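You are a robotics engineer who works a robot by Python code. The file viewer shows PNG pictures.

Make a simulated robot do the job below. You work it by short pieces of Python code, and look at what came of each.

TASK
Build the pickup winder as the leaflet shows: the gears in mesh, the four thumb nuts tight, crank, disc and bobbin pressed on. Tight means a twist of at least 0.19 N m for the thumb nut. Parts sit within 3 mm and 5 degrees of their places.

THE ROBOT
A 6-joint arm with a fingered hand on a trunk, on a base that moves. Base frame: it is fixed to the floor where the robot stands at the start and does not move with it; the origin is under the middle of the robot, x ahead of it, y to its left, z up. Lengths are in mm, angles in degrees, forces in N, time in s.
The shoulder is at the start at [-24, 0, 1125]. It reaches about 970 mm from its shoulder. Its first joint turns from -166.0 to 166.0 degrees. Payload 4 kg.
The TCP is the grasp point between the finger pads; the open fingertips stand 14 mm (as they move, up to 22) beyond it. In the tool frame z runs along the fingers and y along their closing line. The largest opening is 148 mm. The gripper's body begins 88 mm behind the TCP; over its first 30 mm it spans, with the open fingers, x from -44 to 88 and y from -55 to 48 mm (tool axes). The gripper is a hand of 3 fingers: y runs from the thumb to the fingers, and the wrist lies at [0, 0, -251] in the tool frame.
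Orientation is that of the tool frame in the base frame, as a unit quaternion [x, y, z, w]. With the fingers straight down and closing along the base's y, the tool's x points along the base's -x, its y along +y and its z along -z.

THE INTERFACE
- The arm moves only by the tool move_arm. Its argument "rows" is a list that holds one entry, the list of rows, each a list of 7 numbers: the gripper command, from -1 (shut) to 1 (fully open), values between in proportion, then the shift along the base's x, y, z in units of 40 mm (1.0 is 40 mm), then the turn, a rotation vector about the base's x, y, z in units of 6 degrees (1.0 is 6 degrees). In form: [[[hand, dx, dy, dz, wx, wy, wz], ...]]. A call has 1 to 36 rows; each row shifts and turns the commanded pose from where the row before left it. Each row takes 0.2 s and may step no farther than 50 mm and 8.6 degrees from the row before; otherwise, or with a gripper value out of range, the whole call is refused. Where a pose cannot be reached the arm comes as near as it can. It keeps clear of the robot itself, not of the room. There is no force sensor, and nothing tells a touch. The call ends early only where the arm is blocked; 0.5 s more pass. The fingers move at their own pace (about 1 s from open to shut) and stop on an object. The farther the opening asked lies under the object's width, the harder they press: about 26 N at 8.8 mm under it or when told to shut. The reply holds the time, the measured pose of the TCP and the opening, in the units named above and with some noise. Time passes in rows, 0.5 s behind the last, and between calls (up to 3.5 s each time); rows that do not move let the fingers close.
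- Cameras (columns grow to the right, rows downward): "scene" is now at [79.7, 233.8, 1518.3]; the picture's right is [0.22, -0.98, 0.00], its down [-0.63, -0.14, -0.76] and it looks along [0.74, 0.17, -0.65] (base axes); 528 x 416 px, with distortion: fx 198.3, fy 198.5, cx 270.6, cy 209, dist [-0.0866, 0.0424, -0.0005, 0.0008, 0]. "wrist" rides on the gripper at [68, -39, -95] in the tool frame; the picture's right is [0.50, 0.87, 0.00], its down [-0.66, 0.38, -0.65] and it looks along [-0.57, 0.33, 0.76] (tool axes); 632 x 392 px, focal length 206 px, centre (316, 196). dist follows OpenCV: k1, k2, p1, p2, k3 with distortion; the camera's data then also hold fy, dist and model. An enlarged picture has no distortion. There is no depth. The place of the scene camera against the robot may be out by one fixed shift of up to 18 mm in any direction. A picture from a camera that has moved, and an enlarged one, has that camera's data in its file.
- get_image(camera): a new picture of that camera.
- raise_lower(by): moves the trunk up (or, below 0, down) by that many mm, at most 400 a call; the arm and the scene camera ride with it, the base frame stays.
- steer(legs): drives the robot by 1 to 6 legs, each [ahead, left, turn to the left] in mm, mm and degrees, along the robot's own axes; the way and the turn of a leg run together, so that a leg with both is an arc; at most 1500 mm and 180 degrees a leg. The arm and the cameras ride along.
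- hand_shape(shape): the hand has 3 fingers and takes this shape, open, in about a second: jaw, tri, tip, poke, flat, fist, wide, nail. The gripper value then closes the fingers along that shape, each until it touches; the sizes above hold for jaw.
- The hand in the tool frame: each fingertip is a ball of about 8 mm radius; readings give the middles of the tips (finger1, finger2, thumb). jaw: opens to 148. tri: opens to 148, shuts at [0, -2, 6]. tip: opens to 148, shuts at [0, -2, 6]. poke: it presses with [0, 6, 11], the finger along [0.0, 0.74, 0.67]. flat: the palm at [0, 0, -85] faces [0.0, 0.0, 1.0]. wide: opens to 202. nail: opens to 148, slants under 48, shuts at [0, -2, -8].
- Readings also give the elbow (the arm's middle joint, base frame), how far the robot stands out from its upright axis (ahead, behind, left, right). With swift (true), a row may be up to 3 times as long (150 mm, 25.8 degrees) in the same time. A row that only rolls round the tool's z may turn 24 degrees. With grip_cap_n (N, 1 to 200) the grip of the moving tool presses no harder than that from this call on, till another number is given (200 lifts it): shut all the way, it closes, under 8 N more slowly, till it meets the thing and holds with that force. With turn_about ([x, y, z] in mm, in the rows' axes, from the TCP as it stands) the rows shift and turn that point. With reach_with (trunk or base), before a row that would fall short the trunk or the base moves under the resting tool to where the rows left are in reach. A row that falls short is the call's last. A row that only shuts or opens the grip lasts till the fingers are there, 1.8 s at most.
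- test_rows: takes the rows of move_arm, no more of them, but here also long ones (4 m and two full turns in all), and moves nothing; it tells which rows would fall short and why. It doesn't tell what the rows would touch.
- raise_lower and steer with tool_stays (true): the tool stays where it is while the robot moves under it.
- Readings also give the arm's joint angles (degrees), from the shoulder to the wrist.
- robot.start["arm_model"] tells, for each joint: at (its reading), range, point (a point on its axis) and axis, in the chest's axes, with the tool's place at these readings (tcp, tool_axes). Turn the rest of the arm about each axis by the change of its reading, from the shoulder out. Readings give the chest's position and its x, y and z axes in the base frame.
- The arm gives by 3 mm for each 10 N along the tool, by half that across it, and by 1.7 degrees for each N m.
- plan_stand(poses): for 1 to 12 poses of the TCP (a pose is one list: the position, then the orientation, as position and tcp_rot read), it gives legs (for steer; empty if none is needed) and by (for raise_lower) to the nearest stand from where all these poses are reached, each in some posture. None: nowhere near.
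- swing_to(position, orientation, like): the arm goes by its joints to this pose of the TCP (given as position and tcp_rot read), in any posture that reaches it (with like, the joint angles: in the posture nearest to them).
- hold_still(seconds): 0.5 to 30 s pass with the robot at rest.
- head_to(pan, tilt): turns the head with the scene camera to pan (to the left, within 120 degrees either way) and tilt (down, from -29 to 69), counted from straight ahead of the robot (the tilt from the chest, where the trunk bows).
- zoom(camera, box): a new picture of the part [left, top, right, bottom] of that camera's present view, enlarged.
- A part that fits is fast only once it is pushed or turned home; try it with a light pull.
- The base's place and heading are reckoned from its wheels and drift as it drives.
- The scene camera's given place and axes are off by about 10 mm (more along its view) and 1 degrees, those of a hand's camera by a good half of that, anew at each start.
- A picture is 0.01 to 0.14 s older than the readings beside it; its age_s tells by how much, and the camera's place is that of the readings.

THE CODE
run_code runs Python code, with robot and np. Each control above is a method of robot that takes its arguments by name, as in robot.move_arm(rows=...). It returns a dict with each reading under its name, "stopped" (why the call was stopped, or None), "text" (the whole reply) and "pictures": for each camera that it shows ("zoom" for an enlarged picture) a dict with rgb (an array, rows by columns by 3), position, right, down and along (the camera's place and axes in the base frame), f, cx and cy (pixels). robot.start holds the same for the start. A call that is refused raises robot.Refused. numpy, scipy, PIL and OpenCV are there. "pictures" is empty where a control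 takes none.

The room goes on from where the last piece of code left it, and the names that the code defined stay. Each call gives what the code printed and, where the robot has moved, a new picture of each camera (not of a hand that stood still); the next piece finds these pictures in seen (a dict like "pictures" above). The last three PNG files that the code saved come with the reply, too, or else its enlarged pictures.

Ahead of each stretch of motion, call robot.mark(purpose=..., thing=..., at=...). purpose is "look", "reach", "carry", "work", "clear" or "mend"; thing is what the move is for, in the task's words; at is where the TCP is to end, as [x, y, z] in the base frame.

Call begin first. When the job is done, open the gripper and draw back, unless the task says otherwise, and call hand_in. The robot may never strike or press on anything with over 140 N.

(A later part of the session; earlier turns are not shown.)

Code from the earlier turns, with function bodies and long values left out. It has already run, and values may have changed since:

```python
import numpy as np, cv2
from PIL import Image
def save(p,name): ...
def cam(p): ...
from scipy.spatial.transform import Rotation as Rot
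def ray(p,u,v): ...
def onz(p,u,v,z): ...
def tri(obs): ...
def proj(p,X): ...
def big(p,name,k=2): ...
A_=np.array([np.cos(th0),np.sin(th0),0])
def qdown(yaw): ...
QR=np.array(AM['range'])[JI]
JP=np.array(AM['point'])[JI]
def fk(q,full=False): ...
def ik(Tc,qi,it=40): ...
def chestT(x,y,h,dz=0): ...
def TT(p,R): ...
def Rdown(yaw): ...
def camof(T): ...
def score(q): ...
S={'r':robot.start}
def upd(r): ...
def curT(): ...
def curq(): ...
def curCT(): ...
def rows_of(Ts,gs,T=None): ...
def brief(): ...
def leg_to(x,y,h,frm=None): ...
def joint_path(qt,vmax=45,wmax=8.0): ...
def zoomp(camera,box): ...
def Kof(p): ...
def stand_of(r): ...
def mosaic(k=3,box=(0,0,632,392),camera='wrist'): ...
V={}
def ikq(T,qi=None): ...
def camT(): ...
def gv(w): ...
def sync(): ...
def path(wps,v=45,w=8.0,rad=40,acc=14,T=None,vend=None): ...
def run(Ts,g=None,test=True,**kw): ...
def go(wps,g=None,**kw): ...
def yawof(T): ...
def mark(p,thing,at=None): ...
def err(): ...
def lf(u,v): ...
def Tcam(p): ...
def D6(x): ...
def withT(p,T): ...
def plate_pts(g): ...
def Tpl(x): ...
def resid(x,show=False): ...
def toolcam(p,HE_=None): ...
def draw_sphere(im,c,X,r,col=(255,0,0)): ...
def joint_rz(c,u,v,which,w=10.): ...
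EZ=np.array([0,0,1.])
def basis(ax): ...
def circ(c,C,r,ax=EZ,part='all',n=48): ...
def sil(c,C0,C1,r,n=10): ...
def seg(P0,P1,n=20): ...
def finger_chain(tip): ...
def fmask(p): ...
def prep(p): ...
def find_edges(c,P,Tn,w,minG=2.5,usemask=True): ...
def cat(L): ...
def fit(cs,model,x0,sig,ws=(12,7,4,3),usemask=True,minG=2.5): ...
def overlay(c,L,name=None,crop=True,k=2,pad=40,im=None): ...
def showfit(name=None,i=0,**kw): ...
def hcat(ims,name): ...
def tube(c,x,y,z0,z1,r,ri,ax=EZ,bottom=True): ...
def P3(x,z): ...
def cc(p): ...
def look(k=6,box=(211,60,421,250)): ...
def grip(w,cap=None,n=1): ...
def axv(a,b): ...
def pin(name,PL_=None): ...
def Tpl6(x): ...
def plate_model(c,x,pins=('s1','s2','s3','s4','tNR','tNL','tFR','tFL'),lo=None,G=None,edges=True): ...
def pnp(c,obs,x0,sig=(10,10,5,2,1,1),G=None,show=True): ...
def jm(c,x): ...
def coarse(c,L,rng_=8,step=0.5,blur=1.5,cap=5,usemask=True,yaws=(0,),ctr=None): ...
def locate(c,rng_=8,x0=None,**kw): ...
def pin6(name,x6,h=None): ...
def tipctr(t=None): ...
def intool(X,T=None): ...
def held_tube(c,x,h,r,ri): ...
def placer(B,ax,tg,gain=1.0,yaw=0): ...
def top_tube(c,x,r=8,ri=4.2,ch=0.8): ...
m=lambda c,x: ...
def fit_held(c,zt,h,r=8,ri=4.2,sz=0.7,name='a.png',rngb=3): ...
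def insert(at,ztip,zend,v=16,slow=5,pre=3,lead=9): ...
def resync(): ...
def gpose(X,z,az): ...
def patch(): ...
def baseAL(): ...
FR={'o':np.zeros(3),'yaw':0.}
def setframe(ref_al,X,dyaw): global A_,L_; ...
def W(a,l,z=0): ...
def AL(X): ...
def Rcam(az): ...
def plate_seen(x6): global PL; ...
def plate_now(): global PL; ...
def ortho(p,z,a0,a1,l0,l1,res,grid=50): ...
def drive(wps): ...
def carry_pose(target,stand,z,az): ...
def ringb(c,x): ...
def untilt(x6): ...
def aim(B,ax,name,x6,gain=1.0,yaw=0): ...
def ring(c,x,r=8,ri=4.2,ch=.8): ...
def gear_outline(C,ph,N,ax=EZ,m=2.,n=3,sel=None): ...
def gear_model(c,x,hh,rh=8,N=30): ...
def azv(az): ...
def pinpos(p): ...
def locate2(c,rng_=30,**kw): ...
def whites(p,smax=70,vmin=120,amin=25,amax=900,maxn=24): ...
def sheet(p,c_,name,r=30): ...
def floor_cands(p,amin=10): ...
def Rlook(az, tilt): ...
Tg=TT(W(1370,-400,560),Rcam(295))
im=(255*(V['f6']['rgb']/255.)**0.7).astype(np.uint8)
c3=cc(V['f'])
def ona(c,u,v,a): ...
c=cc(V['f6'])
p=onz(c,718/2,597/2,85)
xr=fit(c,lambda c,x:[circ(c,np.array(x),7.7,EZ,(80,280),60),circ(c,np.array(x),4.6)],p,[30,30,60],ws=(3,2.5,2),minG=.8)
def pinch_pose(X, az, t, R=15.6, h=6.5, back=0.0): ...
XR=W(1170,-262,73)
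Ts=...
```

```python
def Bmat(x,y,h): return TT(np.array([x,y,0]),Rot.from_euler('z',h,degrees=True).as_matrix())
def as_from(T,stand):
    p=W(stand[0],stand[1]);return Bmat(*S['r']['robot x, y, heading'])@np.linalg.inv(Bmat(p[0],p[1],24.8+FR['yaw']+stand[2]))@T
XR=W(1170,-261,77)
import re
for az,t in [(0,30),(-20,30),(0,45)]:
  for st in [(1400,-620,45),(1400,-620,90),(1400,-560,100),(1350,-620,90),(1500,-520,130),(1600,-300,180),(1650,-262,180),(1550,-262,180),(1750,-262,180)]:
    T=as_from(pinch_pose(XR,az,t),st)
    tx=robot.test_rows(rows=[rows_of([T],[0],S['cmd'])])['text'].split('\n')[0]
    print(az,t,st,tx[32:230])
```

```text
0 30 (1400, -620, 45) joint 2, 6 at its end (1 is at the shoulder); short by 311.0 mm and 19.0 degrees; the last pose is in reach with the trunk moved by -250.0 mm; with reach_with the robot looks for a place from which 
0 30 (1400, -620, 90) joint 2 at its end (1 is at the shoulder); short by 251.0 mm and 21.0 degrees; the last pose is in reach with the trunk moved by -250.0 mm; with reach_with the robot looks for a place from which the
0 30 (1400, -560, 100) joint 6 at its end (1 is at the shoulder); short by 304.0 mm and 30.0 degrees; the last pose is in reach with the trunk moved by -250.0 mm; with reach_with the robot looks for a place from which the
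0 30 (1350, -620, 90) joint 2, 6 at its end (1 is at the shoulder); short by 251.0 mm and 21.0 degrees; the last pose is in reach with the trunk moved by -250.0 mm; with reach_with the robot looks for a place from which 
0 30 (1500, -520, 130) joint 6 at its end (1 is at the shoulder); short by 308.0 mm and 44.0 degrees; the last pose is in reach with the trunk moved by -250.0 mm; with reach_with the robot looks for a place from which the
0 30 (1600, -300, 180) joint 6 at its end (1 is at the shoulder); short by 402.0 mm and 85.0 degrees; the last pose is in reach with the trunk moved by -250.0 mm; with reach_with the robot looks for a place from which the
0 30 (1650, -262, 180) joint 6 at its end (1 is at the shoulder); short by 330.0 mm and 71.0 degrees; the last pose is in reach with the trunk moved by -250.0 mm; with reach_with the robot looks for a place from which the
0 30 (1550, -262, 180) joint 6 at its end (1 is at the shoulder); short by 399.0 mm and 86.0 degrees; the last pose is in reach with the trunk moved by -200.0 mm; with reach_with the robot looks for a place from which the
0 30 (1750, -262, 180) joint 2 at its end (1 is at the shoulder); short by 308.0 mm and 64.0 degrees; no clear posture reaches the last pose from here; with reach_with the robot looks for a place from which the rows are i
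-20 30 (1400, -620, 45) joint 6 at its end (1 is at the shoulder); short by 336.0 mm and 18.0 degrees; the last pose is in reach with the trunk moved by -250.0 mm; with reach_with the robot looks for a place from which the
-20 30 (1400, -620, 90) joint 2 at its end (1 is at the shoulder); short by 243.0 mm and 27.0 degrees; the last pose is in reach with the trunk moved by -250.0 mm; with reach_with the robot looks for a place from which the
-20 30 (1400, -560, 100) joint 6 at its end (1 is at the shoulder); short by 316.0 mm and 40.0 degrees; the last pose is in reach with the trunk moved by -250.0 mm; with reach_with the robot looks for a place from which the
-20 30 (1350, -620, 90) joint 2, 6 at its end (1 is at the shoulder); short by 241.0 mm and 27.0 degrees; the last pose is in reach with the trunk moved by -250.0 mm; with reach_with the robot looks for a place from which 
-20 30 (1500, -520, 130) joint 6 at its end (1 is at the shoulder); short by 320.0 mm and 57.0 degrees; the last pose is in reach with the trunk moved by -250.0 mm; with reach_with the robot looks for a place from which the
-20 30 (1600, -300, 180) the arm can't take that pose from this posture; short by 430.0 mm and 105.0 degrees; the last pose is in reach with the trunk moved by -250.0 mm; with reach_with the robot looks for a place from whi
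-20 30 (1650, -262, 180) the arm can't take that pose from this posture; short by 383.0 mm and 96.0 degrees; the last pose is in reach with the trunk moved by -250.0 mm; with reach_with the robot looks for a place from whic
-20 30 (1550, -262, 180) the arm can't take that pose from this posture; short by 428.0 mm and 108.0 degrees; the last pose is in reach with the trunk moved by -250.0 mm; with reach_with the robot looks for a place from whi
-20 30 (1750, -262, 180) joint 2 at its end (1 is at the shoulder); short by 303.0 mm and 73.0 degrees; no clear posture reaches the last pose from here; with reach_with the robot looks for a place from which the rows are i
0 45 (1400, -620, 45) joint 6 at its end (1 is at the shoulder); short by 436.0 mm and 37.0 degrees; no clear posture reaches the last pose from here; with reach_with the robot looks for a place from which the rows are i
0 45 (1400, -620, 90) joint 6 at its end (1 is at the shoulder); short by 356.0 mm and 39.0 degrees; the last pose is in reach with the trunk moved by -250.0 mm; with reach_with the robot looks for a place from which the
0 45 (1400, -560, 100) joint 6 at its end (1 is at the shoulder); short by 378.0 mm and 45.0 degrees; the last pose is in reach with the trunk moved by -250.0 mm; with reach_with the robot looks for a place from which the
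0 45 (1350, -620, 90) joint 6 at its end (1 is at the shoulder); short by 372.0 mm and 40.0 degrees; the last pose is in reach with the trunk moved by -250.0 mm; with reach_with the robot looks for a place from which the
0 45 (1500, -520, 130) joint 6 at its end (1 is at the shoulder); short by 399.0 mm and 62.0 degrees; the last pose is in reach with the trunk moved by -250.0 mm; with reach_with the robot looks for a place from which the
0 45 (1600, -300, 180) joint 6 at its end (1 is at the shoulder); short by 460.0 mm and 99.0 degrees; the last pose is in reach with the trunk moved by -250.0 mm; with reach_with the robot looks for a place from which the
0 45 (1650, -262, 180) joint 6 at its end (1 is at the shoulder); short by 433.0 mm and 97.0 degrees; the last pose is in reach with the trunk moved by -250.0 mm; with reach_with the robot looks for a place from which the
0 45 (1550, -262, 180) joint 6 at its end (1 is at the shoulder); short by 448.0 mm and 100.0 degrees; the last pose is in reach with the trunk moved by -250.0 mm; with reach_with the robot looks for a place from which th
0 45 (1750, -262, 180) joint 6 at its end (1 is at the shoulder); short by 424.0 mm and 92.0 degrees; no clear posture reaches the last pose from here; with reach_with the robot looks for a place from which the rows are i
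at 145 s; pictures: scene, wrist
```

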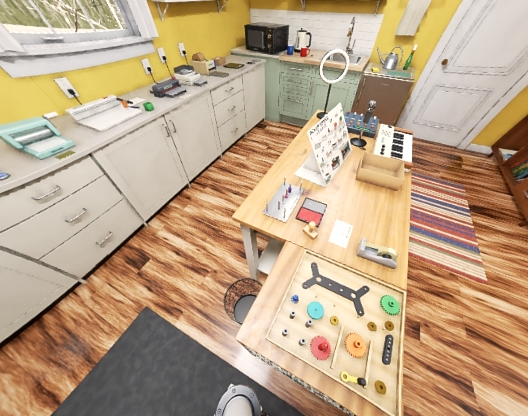

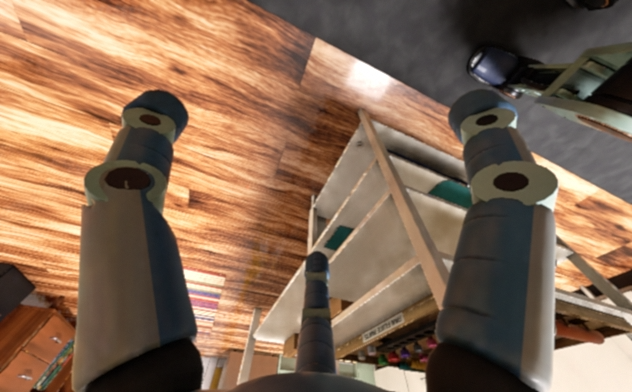

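```python
BOX=[((740,1203),(-364,26),(765,806)),((1181,1201),(-338,-318),(0,800)),((1181,1201),(28,48),(0,800))]+[((760,1199),(-337,45),(z-13,z)) for z in (77,278,388,500,610)]+[((466,1200),(26,1300),(765,806))]
def boxd(P):
    P=np.array([AL(p) for p in P]);return np.min([np.linalg.norm(np.maximum(0,np.maximum(np.array(b)[:,0]-P,P-np.array(b)[:,1])),axis=1) for b in BOX],0)
def arm_clear(q,CT,R=20):
    T,Ts=fk(q,True);pts=[(CT@Ts[i]@np.r_[JP[i],1])[:3] for i in range(6)];T=CT@T;f=lambda v:T[:3,:3]@np.array(v,float)+T[:3,3]
    segs={'upper':(pts[1],pts[2],75),'fore':(pts[2],pts[4],62),'wrist':(pts[4],f([0,0,-150]),52),'palm':(f([0,0,-140]),f([0,0,-100]),56),'cam':(f([68,-39,-100]),f([50,-29,-140]),25)}
    out={k:round(float(boxd(np.linspace(a,b,12)).min()-r)) for k,(a,b,r) in segs.items()}
    out['fing']=round(min(float(boxd(np.linspace(f(a),f(b),5)).min()-13) for an in (30,150,270) for ch in [finger_chain([R*np.cos(np.radians(an)),R*np.sin(np.radians(an)),6])] for (a,_),(b,_) in zip(ch[1:-1],ch[2:])))
    return out
def all_ik(T,CT):
    sol=[]
    for qi in ([0,100,30,0,40,0],[0,100,30,90,40,0],[0,100,30,-90,40,0],[0,100,30,0,-40,0]):
        q,e=ik(np.linalg.inv(CT)@T,qi,80)
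        if e>1:continue
        for qq in (q,q*[1,1,1,1,-1,1]+[0,0,0,180,0,180]):
            qq=(qq+180)%360-180
            if (qq>QR[:,0]).all() and (qq<QR[:,1]).all() and not any(np.abs(qq-s).max()<3 for s in sol):sol.append(qq)
    return sol
def CTlow(stand,pitch=12):
    p=W(stand[0],stand[1]);return Bmat(p[0],p[1],24.8+FR['yaw']+stand[2])@TT(np.array([-54.6,0,854.]),Rot.from_euler('y',pitch,degrees=True).as_matrix())
for st in [(1400,-620,90),(1480,-560,110),(1560,-480,135),(1620,-300,170)]:
  for az in (0,15):
    CT=CTlow(st);T=pinch_pose(XR,az,34)
    for q in all_ik(T,CT):print(st,az,q.round(0),arm_clear(q,CT))
```

```text
(1400, -620, 90) 0 [-11. 106.  55.  89.  31. 133.] {'upper': 59, 'fore': 49, 'wrist': 18, 'palm': 5, 'cam': 79, 'fing': 4}
(1400, -620, 90) 0 [-11. 106.  55. -91. -31. -47.] {'upper': 59, 'fore': 48, 'wrist': 18, 'palm': 5, 'cam': 79, 'fing': 4}
(1400, -620, 90) 15 [-10. 109.  44.  63.  36. 147.] {'upper': 62, 'fore': 44, 'wrist': 15, 'palm': 15, 'cam': 76, 'fing': 5}
(1400, -620, 90) 15 [ -10.  109.   44. -117.  -36.  -33.] {'upper': 62, 'fore': 44, 'wrist': 15, 'palm': 15, 'cam': 76, 'fing': 4}
(1480, -560, 110) 0 [ -7. 105.  60. -65. -32. -57.] {'upper': 64, 'fore': 48, 'wrist': 18, 'palm': 5, 'cam': 79, 'fing': 4}
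(1480, -560, 110) 0 [ -7. 105.  60. 115.  32. 123.] {'upper': 64, 'fore': 49, 'wrist': 18, 'palm': 5, 'cam': 79, 'fing': 4}
(1480, -560, 110) 15 [ -6. 107.  52.  87.  32. 137.] {'upper': 74, 'fore': 44, 'wrist': 15, 'palm': 15, 'cam': 76, 'fing': 5}
(1480, -560, 110) 15 [ -6. 107.  52. -93. -32. -43.] {'upper': 74, 'fore': 44, 'wrist': 15, 'palm': 15, 'cam': 76, 'fing': 5}
(1560, -480, 135) 0 [ -3. 105.  63. -42. -33. -60.] {'upper': 68, 'fore': 48, 'wrist': 18, 'palm': 5, 'cam': 79, 'fing': 4}
(1560, -480, 135) 0 [ -3. 105.  63. 138.  33. 120.] {'upper': 68, 'fore': 49, 'wrist': 18, 'palm': 5, 'cam': 79, 'fing': 4}
(1560, -480, 135) 15 [ -0. 106.  57. -68. -31. -50.] {'upper': 84, 'fore': 44, 'wrist': 15, 'palm': 15, 'cam': 76, 'fing': 5}
(1560, -480, 135) 15 [ -0. 106.  57. 112.  31. 130.] {'upper': 84, 'fore': 44, 'wrist': 15, 'palm': 15, 'cam': 76, 'fing': 5}
(1620, -300, 170) 0 [ -2. 104.  66.  -7. -37. -61.] {'upper': 60, 'fore': 48, 'wrist': 18, 'palm': 5, 'cam': 79, 'fing': 4}
(1620, -300, 170) 15 [  2. 105.  64. -27. -35. -60.] {'upper': 65, 'fore': 44, 'wrist': 15, 'palm': 15, 'cam': 76, 'fing': 5}
(1620, -300, 170) 15 [  2. 105.  64. 153.  35. 120.] {'upper': 65, 'fore': 44, 'wrist': 15, 'palm': 15, 'cam': 76, 'fing': 5}
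at 145 s; pictures: none, as the robot has not moved
```

```python
ST=(1420,-610,90);AZ,TL=10,38
Tpre=pinch_pose(XR+130*A_+55*EZ,AZ,TL);Thi=Tpre.copy();Thi[2,3]+=275
print([ (q.round(0),arm_clear(q,CTlow(ST))) for q in all_ik(pinch_pose(XR,AZ,TL),CTlow(ST))])
Tnow=as_from(Thi,ST);sol=all_ik(Tnow,curCT());print([q.round(0) for q in sol],AL(Tnow[:3,3]))
qg=[q for q in sol if q[4]>0][0]
qa=curq();print(min(min(arm_clear(qa+(qg-qa)*t,curCT()).values()) for t in np.linspace(0,1,15)))
Ts=joint_path(qg);print(len(Ts),[AL(T[:3,3]).round(0).tolist() for T in Ts[::5]])
print(robot.test_rows(rows=[rows_of(Ts[:36],[0]*36,S['cmd'])])['text'])
```

```text
[(array([-11., 110.,  45.,  74.,  37., 141.]), {'upper': 78, 'fore': 59, 'wrist': 28, 'palm': 17, 'cam': 76, 'fing': 3}), (array([ -11.,  110.,   45., -106.,  -37.,  -39.]), {'upper': 78, 'fore': 59, 'wrist': 28, 'palm': 17, 'cam': 76, 'fing': 3})]
[array([  4., 102.,  67.,  72.,  39., 125.]), array([   4.,  102.,   67., -108.,  -39.,  -55.])] [1283.449 -551.942  423.03 ]
102
59 [[1370.0, -402.0, 560.0], [1365.0, -412.0, 553.0], [1353.0, -434.0, 537.0], [1336.0, -459.0, 518.0], [1319.0, -479.0, 500.0], [1304.0, -494.0, 485.0], [1292.0, -506.0, 471.0], [1284.0, -516.0, 459.0], [1280.0, -526.0, 447.0], [1279.0, -536.0, 437.0], [1281.0, -546.0, 427.0], [1283.0, -552.0, 423.0]]
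every row is in reach
fingertips at the last pose, as now bent (base frame): [[1434.0, 143.0, 428.0], [1356.0, 25.0, 446.0], [1307.0, 150.0, 491.0]]
at 145 s; pictures: scene, wrist
```

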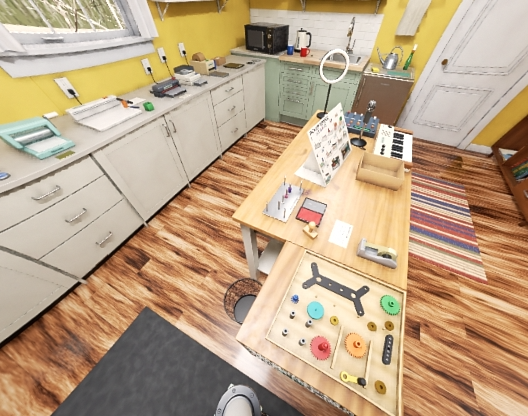

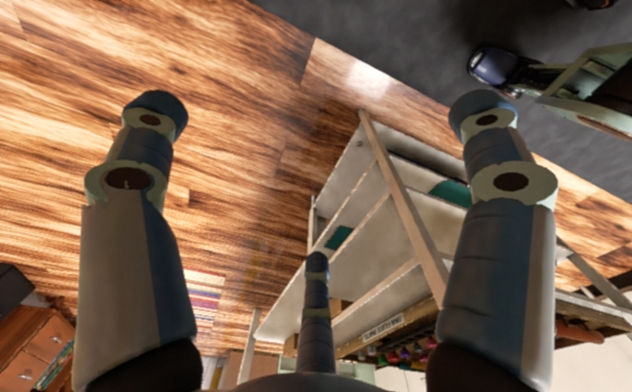

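```python
mark('mend','white spacer: fetch it from the bottom shelf',pinch_pose(XR,AZ,TL)[:3,3])
T1=Ts[:8];run(T1,[gv(w) for w in np.linspace(130,26,8)])
q7=[qg[0],qg[1],0,*qg[2:]]
r=upd(robot.swing_to(position=[float(v) for v in Tnow[:3,3]],orientation=[float(v) for v in Rot.from_matrix(Tnow[:3,:3]).as_quat()],like=[float(v) for v in q7]));S['cmd']=Tnow.copy();err()
drive([(1440,-610,90)]);err();print(S['r']['stands out'])
V['f']=look(3,(0,0,632,392));save(V['f'],'b.png')
```

```text
cam-cmd [-0.    0.43  0.57] [-0.29 -0.09  0.02] read-cmd [ 0.6 -1.5  0.5] w 25.8 q [  4.  102.   66.9  72.4  39.3 125.2] t 151.5
base [1437.6 -607.7] 89.5 tcp [1322.2 -258.5  423. ] t 155.8
cam-cmd [ 0.    0.   -1.49] [ 0.17 -0.27  0.13] read-cmd [ 1.4 -0.  -0.4] w 25.8 q [  4.  102.1  66.8  72.3  39.2 125.4] t 155.8
[424.0, 278.0, 410.0, 260.0]
at 156 s; pictures: scene, wrist, b.png
```

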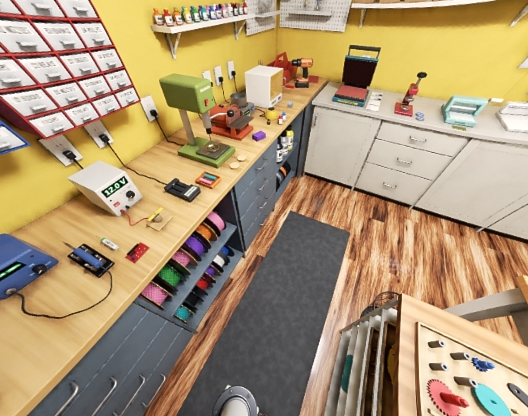

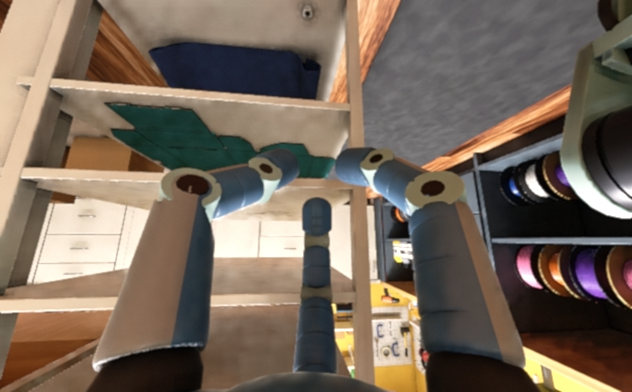

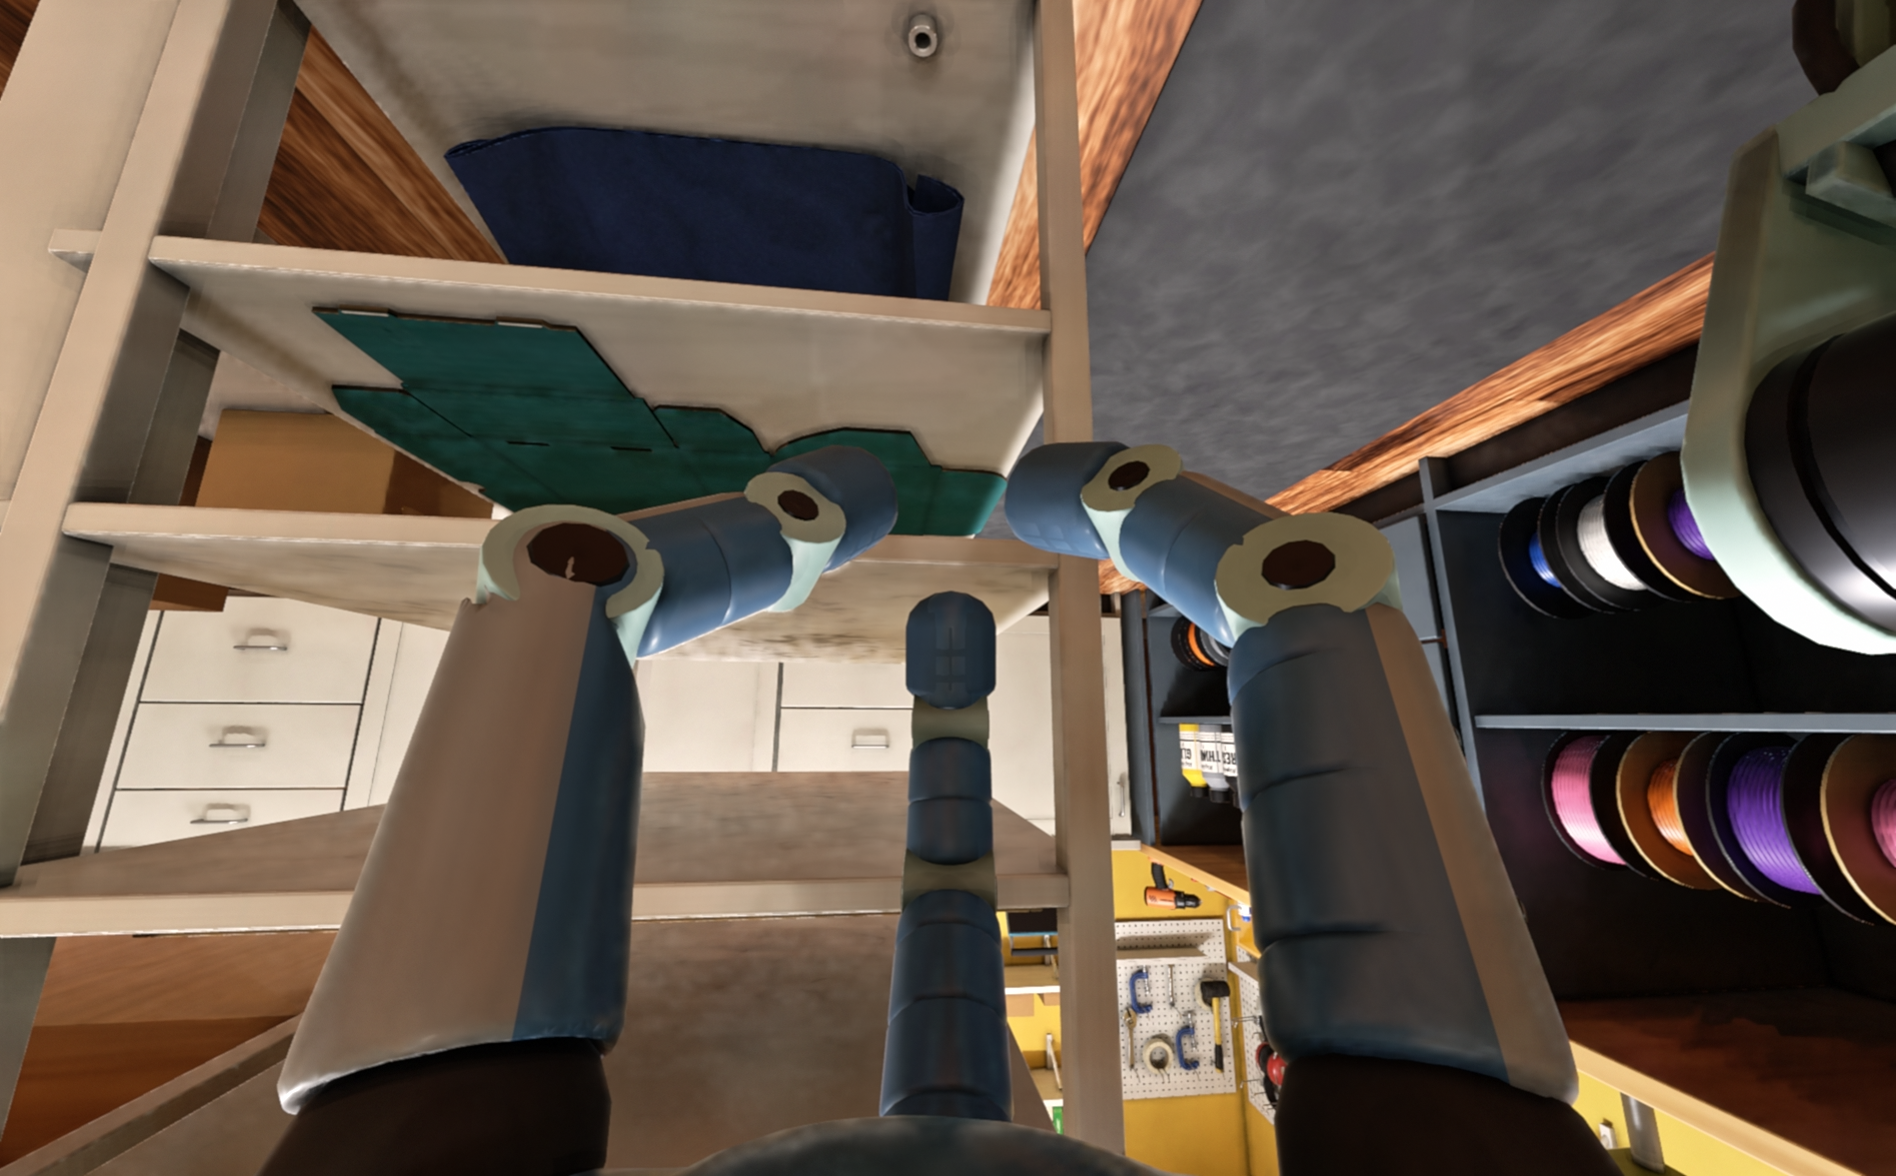

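```python
V['r1']=look(6,(260,0,365,65))
r=upd(robot.raise_lower(by=-265));print(r['text'])
T=camT();print(AL(T[:3,3]),np.degrees(Rot.from_matrix(T[:3,:3]@S['cmd'][:3,:3].T).as_rotvec()))
S['cmd']=T
V['r2']=look(6,(211,60,421,250));hcat([V['r1']['rgb'],(255*(V['r2']['rgb']/255.)**0.8).astype(np.uint8)],'a.png')
```

```text
time_s: 159.5
position: [1283.4, 353.4, 159.3]
tcp_rot: [0.944, 0.06, -0.269, 0.181]
width: 25.8
shape: jaw
fingertips: [[17.8, 10.2, 5.9], [-18.0, 10.4, 5.6], [0.1, -21.1, 5.8]]
joint angles: [3.6, 95.0, 0.0, 69.5, 75.0, 39.0, 122.4]
elbow: [1418.5, 402.0, 702.1]
trunk travel left (down, up): [-10.0, 307.0]
robot x, y, heading: [1546.5, 97.3, 117.4]
stands out: [425.0, 309.0, 410.0, 260.0]
chest position: [1570.3, 63.3, 865.7]
chest axes: [[-0.4511, 0.8587, -0.2432], [-0.8853, -0.4651, 0.0], [-0.1131, 0.2153, 0.97]]
head pan, tilt: [118.0, 50.1]
[1323.904 -257.897  156.858] [-0.002 -0.446  0.083]
at 159 s; pictures: scene, wrist, a.png
```

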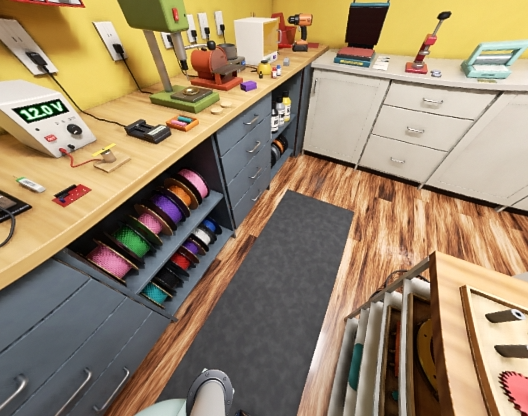

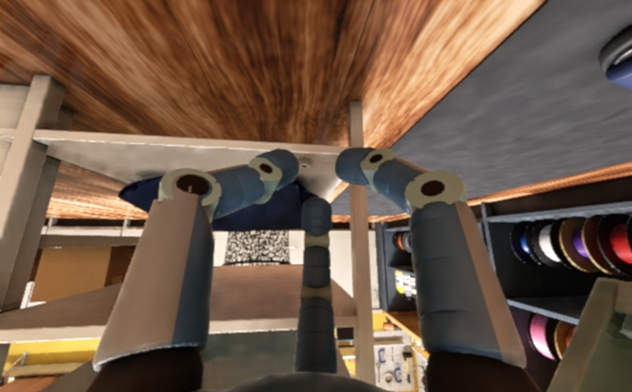

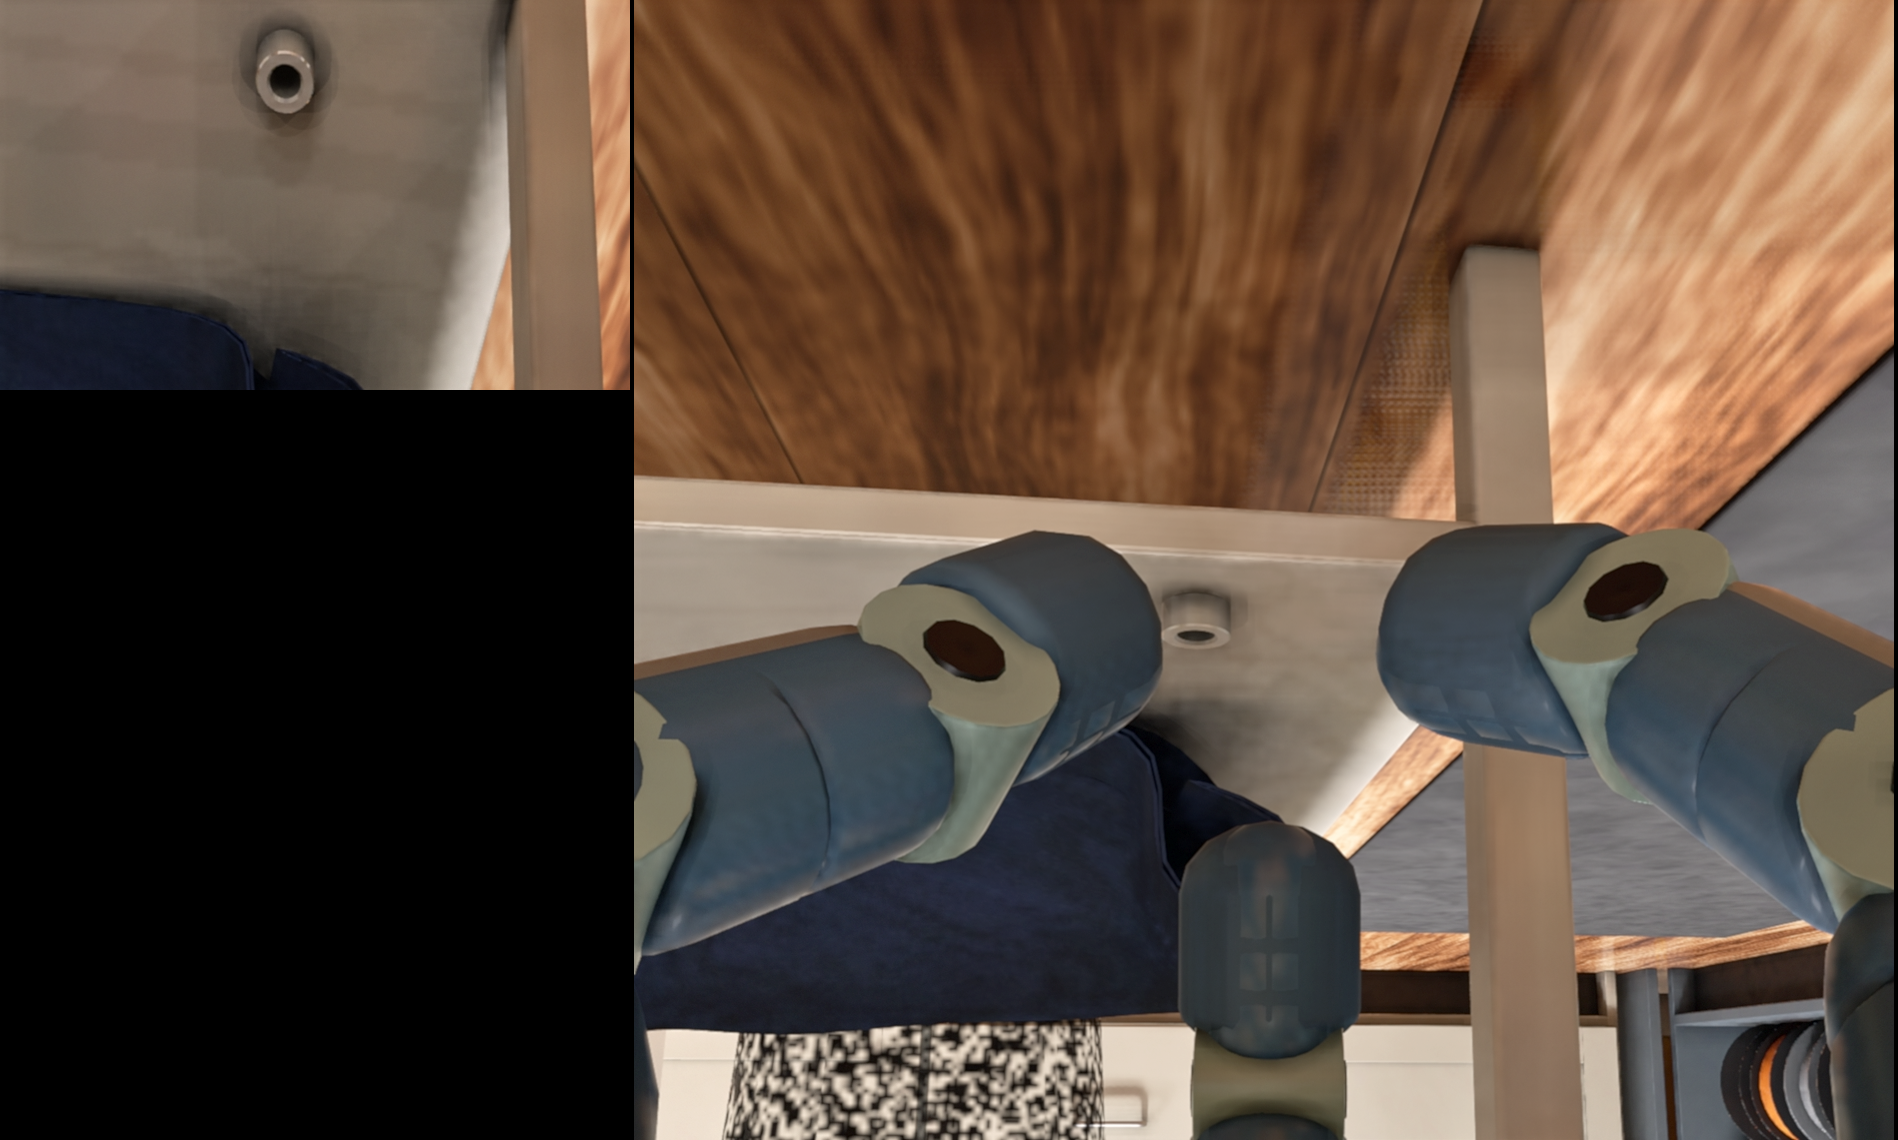

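```python
c1=cc(V['r1']);c=cc(V['r2'])
Xt,e=tri([(c1,285,82),(c,1196-634,635)]);print(AL(Xt),e)
xr=fit(c,ring,[*Xt,8.1],[3,3,3,.02],ws=(4,3),minG=.6,usemask=False);print(AL(xr[:3]),S['q'],S['sd'])
print('edge',AL(onz(c,560,552,Xt[2]-8)),'leg',AL(onz(c,1464-634,247,0)),AL(onz(c,1538-634,250,0)))
XR=Xt-8*EZ
Tg=pinch_pose(XR+azv(AZ)*35+EZ*14,AZ,TL)
q,e=ikq(Tg);print(q,arm_clear(q,curCT()))
go([Tg],v=25);err()
V['r3']=look();c=cc(V['r3'])
s,d,_=coarse(c,ring(c,[*Xt,8.1]),6,.3,usemask=False,blur=1)
xr=fit(c,ring,[*(Xt+d),8.1],[3,3,3,.02],ws=(8,5,3),minG=.6,usemask=False);print(AL(xr[:3]),S['q'],S['sd'])
X3,e=tri([(c1,285,82),(c,*proj(c,xr[:3])[0])]);print(AL(X3),e)
im=showfit(k=2,pad=200);Image.fromarray((255*(im/255.)**0.8).astype(np.uint8)).save('a.png')
```

```text
[1161.859 -265.756   84.47 ] [0.2, 0.2]
[1167.642 -265.255   87.313] n=83 in=0.87 med=0.29 [1.403 0.907 0.608 0.02 ]
edge [1191.584 -262.448   76.47 ] leg [1198.364 -323.163    0.   ] [1200.002 -340.398    0.   ]
[-10.81  106.08   51.052  77.988  36.292 135.352] {'upper': 102, 'fore': 87, 'wrist': 43, 'palm': 31, 'cam': 106, 'fing': 19}
cam-cmd [-0.01 -1.54  1.28] [0.19 0.01 0.07] read-cmd [ 0.9 -1.4  1.5] w 25.8 q [-10.9 105.7  51.8  78.6  36.1 134.5] t 161.5
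[1159.413 -266.809   84.645] n=81 in=0.64 med=0.81 [1.013 0.789 0.429 0.02 ]
[1163.015 -265.84    85.901] [0.4, 0.4]
at 161 s; pictures: scene, wrist, a.png
```

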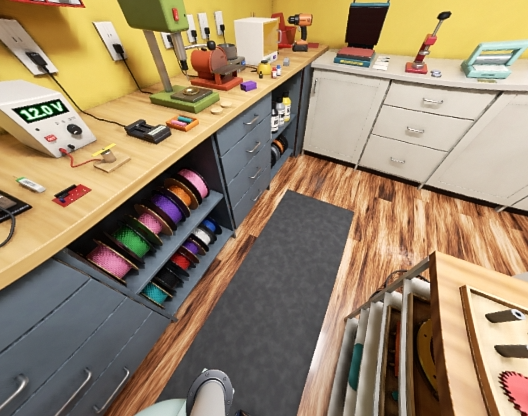

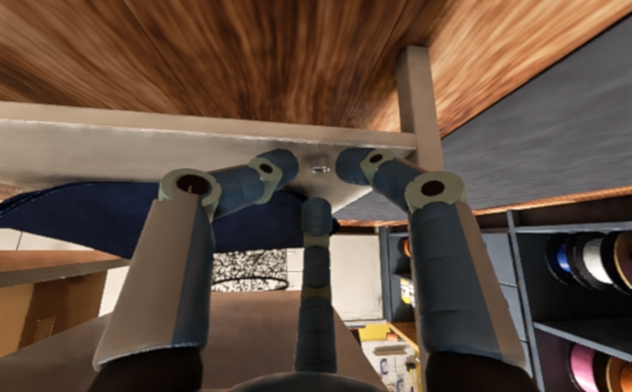

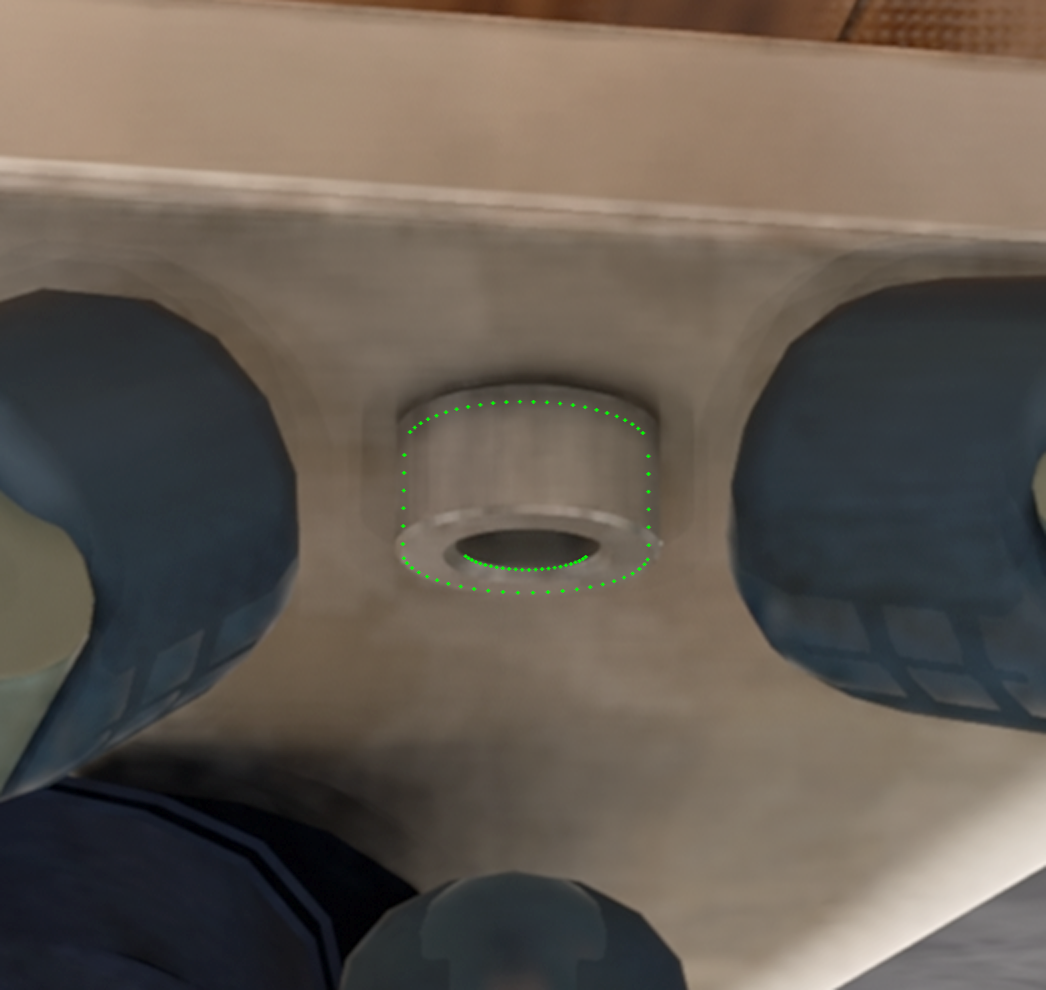

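```python
o,d=ray(c,*proj(c,xr[:3])[0]+[1,-1]);X0=o+d*151.5/(d@c['along'])
xr=fit(c,ring,[*X0,8.1],[3,3,3,.02],ws=(4,3),minG=.6,usemask=False);print(AL(xr[:3]),S['q'],S['sd'])
c2=cc(V['r2']);X3,e=tri([(c2,1196-634,635),(c,*proj(c,xr[:3])[0])]);print(AL(X3),e)
im=showfit(k=3,pad=60);Image.fromarray((255*(im/255.)**0.8).astype(np.uint8)).save('a.png')
```

```text
[1171.277 -264.938   88.495] n=84 in=0.96 med=0.21 [0.353 0.273 0.158 0.02 ]
[1172.669 -264.813   88.689] [0.3, 0.3]
at 161 s; pictures: a.png
```

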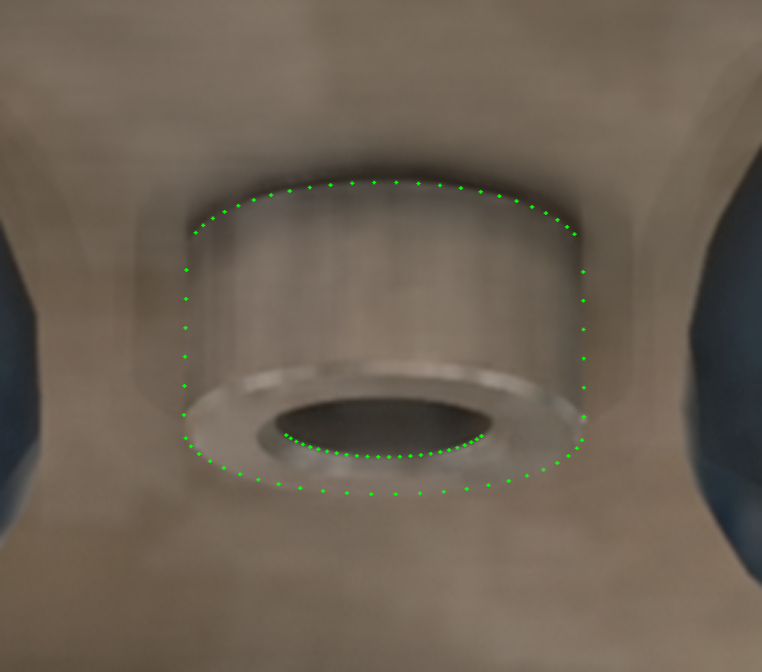

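```python
XR=xr[:3]-8.1*EZ
Tg=pinch_pose(XR,AZ,TL,h=10.0)
go([pinch_pose(XR+azv(AZ)*6,AZ,TL,h=13),Tg],gv(23),v=8,rad=5);err();print(S['r']['fingertips'])
V['r4']=look();c=cc(V['r4'])
def ringp(c,x):
    C1=np.array(x[:3]);C0=C1-EZ*8.1
    return [circ(c,C1-EZ*.8,4.2,EZ,(120,240)),circ(c,C1,5.0,EZ,(-50,50)),circ(c,C0+EZ*.3,8,EZ,(-60,60)),sil(c,C0+EZ,C1-EZ,8,6)]
xr2=fit(c,ringp,xr[:3],[.5,.5,.5],ws=(10,6,3),minG=.6,usemask=False);print(AL(xr2),S['q'])
print([AL((S['cmd']@np.r_[t,1])[:3]).round(1) for t in np.array(S['r']['fingertips'])])
im=showfit(k=2,pad=200);Image.fromarray((255*(im/255.)**0.8).astype(np.uint8)).save('a.png')
```

```text
cam-cmd [-0.22 -0.45  1.4 ] [ 0.26 -0.02  0.11] read-cmd [-0.4 -0.5  1.4] w 21.7 q [-13.7 107.6  48.6  79.   35.3 137.2] t 162.6
[[16.2, 10.1, 6.0], [-16.2, 10.6, 6.2], [0.6, -19.6, 6.4]]
[1171.727 -265.499   87.948] n=84 in=0.71 med=0.41
[array([1175.1, -281.3,   89.7]), array([1150.3, -269.7,  106.9]), array([1170.1, -248.2,   88.5])]
at 163 s; pictures: scene, wrist, a.png
```

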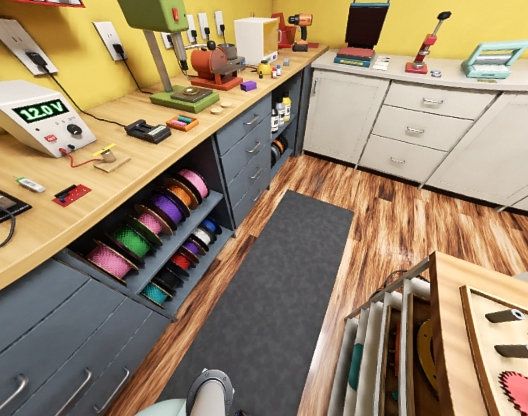

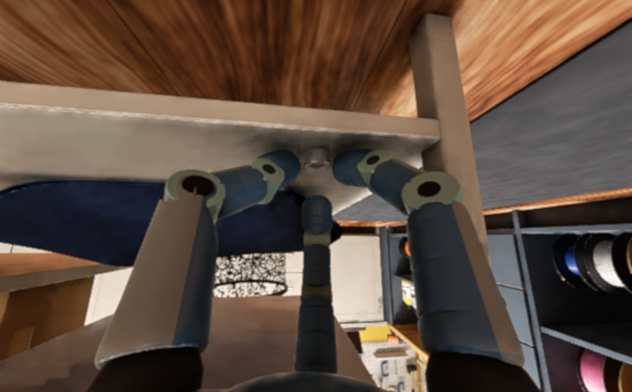

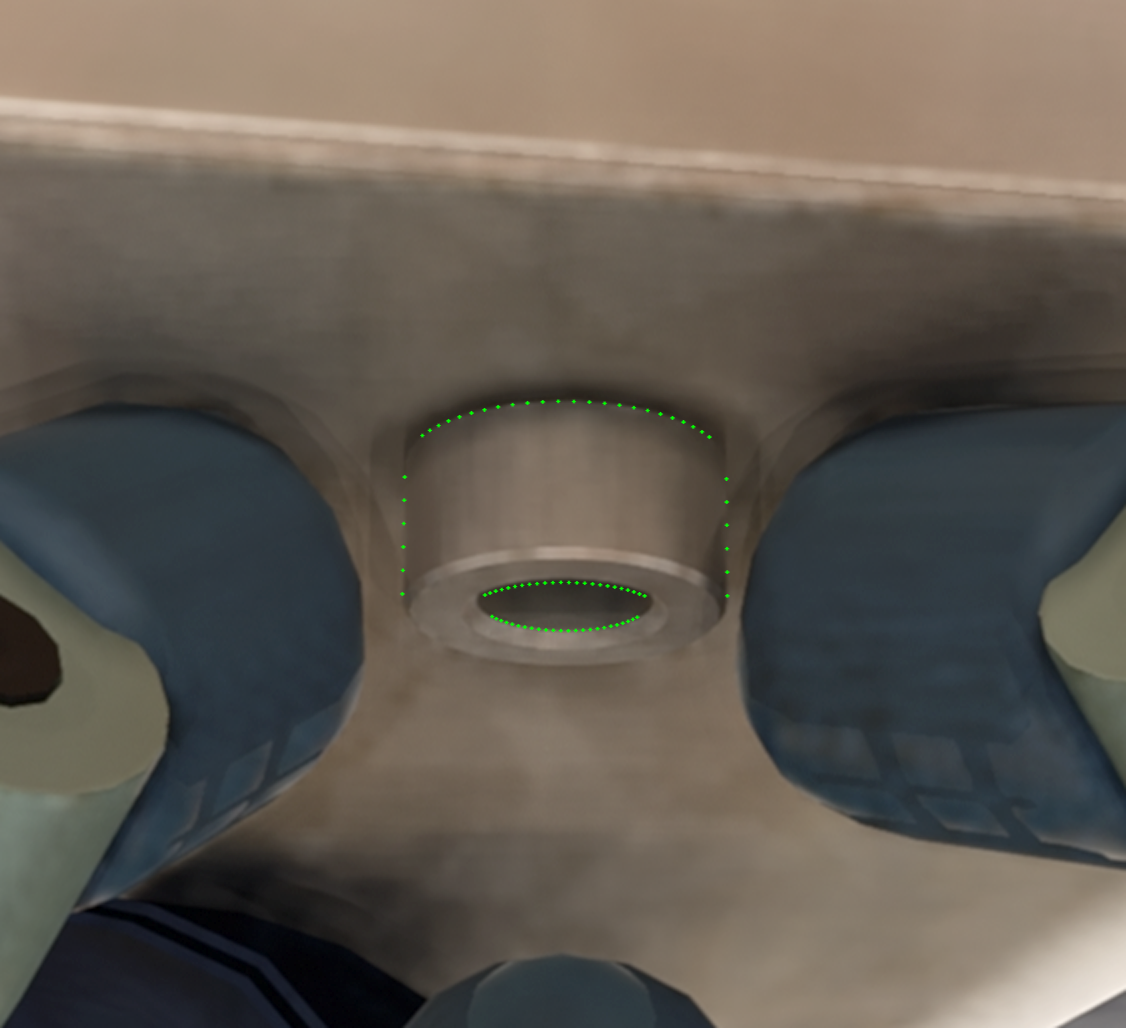

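```python
XR=xr2-8.1*EZ
Tg=pinch_pose(XR+azv(AZ)*0.8,AZ,TL,h=5.3)
go([Tg],v=3);print(S['r']['fingertips']);err()
i0=look(6,(263,130,368,230))['rgb']
run([Tg]*8,[-1]*8,grip_cap_n=7,test=False);print(S['r']['width'],S['r']['fingertips'])
i1=look(6,(263,130,368,230))['rgb']
go([pinch_pose(XR+azv(AZ)*3,AZ,TL,h=16)],v=4);print(S['r']['width'],S['r']['fingertips'])
V['g']=look(6,(263,130,368,230));hcat([(255*(i/255.)**0.7).astype(np.uint8) for i in (i0,i1,V['g']['rgb'])],'a.png')
```

```text
[[16.2, 10.1, 6.0], [-16.2, 10.6, 6.2], [-0.2, -17.1, 5.4]]
cam-cmd [-2.87  1.32  3.14] [0.44 0.18 0.06] read-cmd [-1.2  0.1  4.6] w 23.0 q [-13.5 108.3  47.4  78.6  35.5 137.4] t 163.5
12.8 [[11.0, 6.7, 4.5], [-2.9, 1.1, 3.6], [-0.2, -13.0, 4.0]]
4.5 [[10.9, 6.0, 6.0], [-4.4, 2.3, 4.9], [0.3, -12.3, 6.2]]
at 166 s; pictures: scene, wrist, a.png
```

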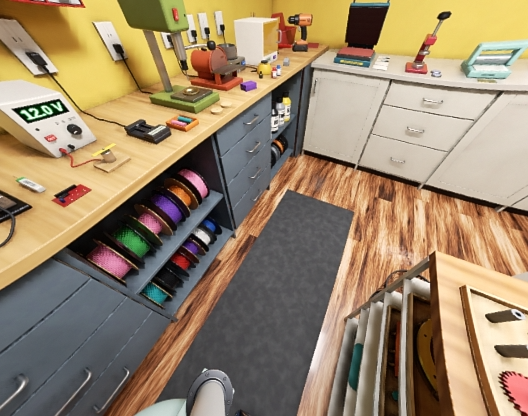

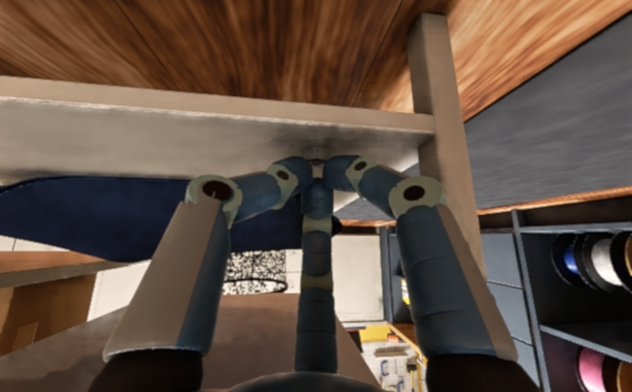

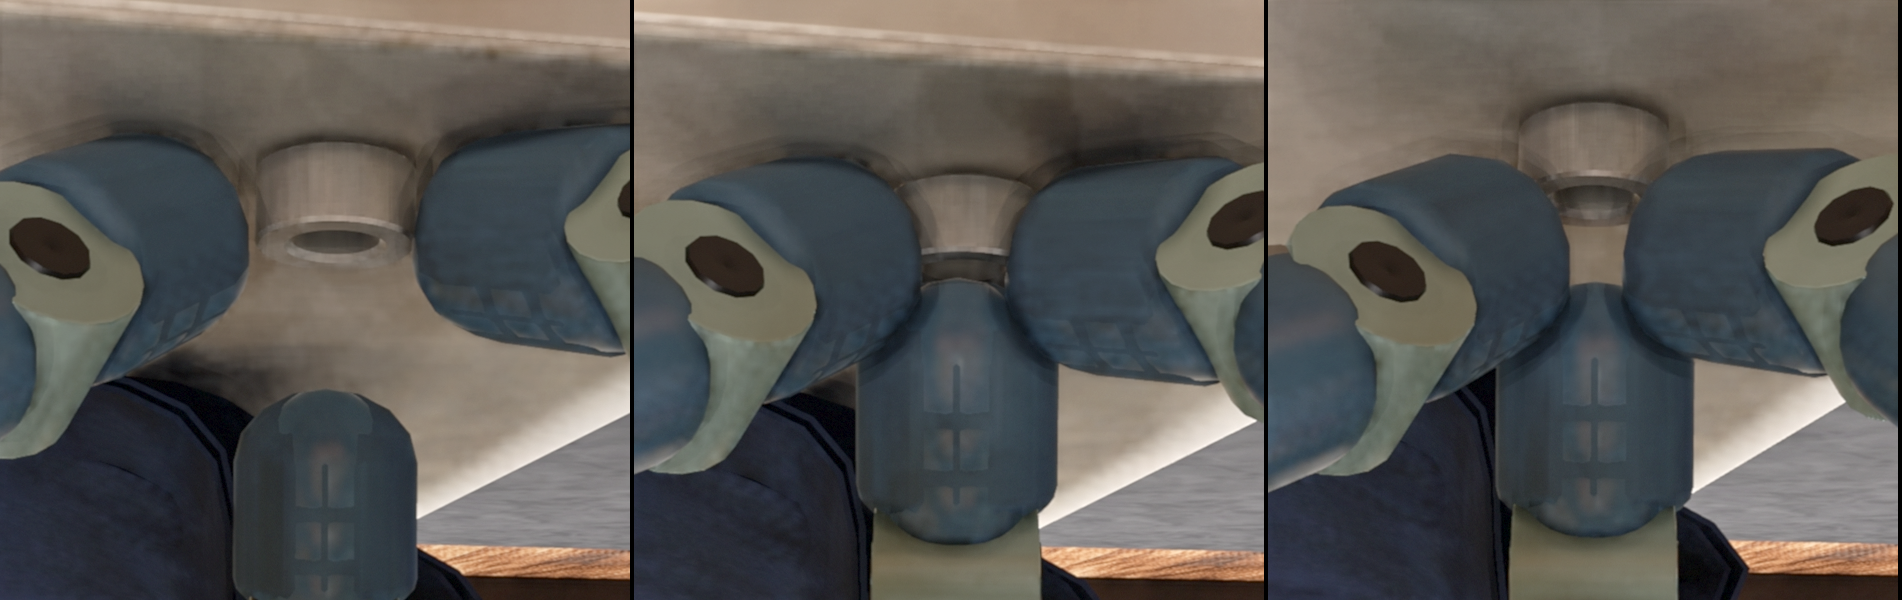

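```python
import inspect
pw=robot.get_image(camera='wrist')['pictures']['wrist']
ps=robot.get_image(camera='scene')['pictures']['scene']
from PIL import Image
Image.fromarray(pw['rgb']).resize((1264,784),Image.BICUBIC).save('w.png')
Image.fromarray(ps['rgb']).resize((1056,832),Image.BICUBIC).save('s.png')
```

```text
at 166 s; pictures: w.png, s.png
```

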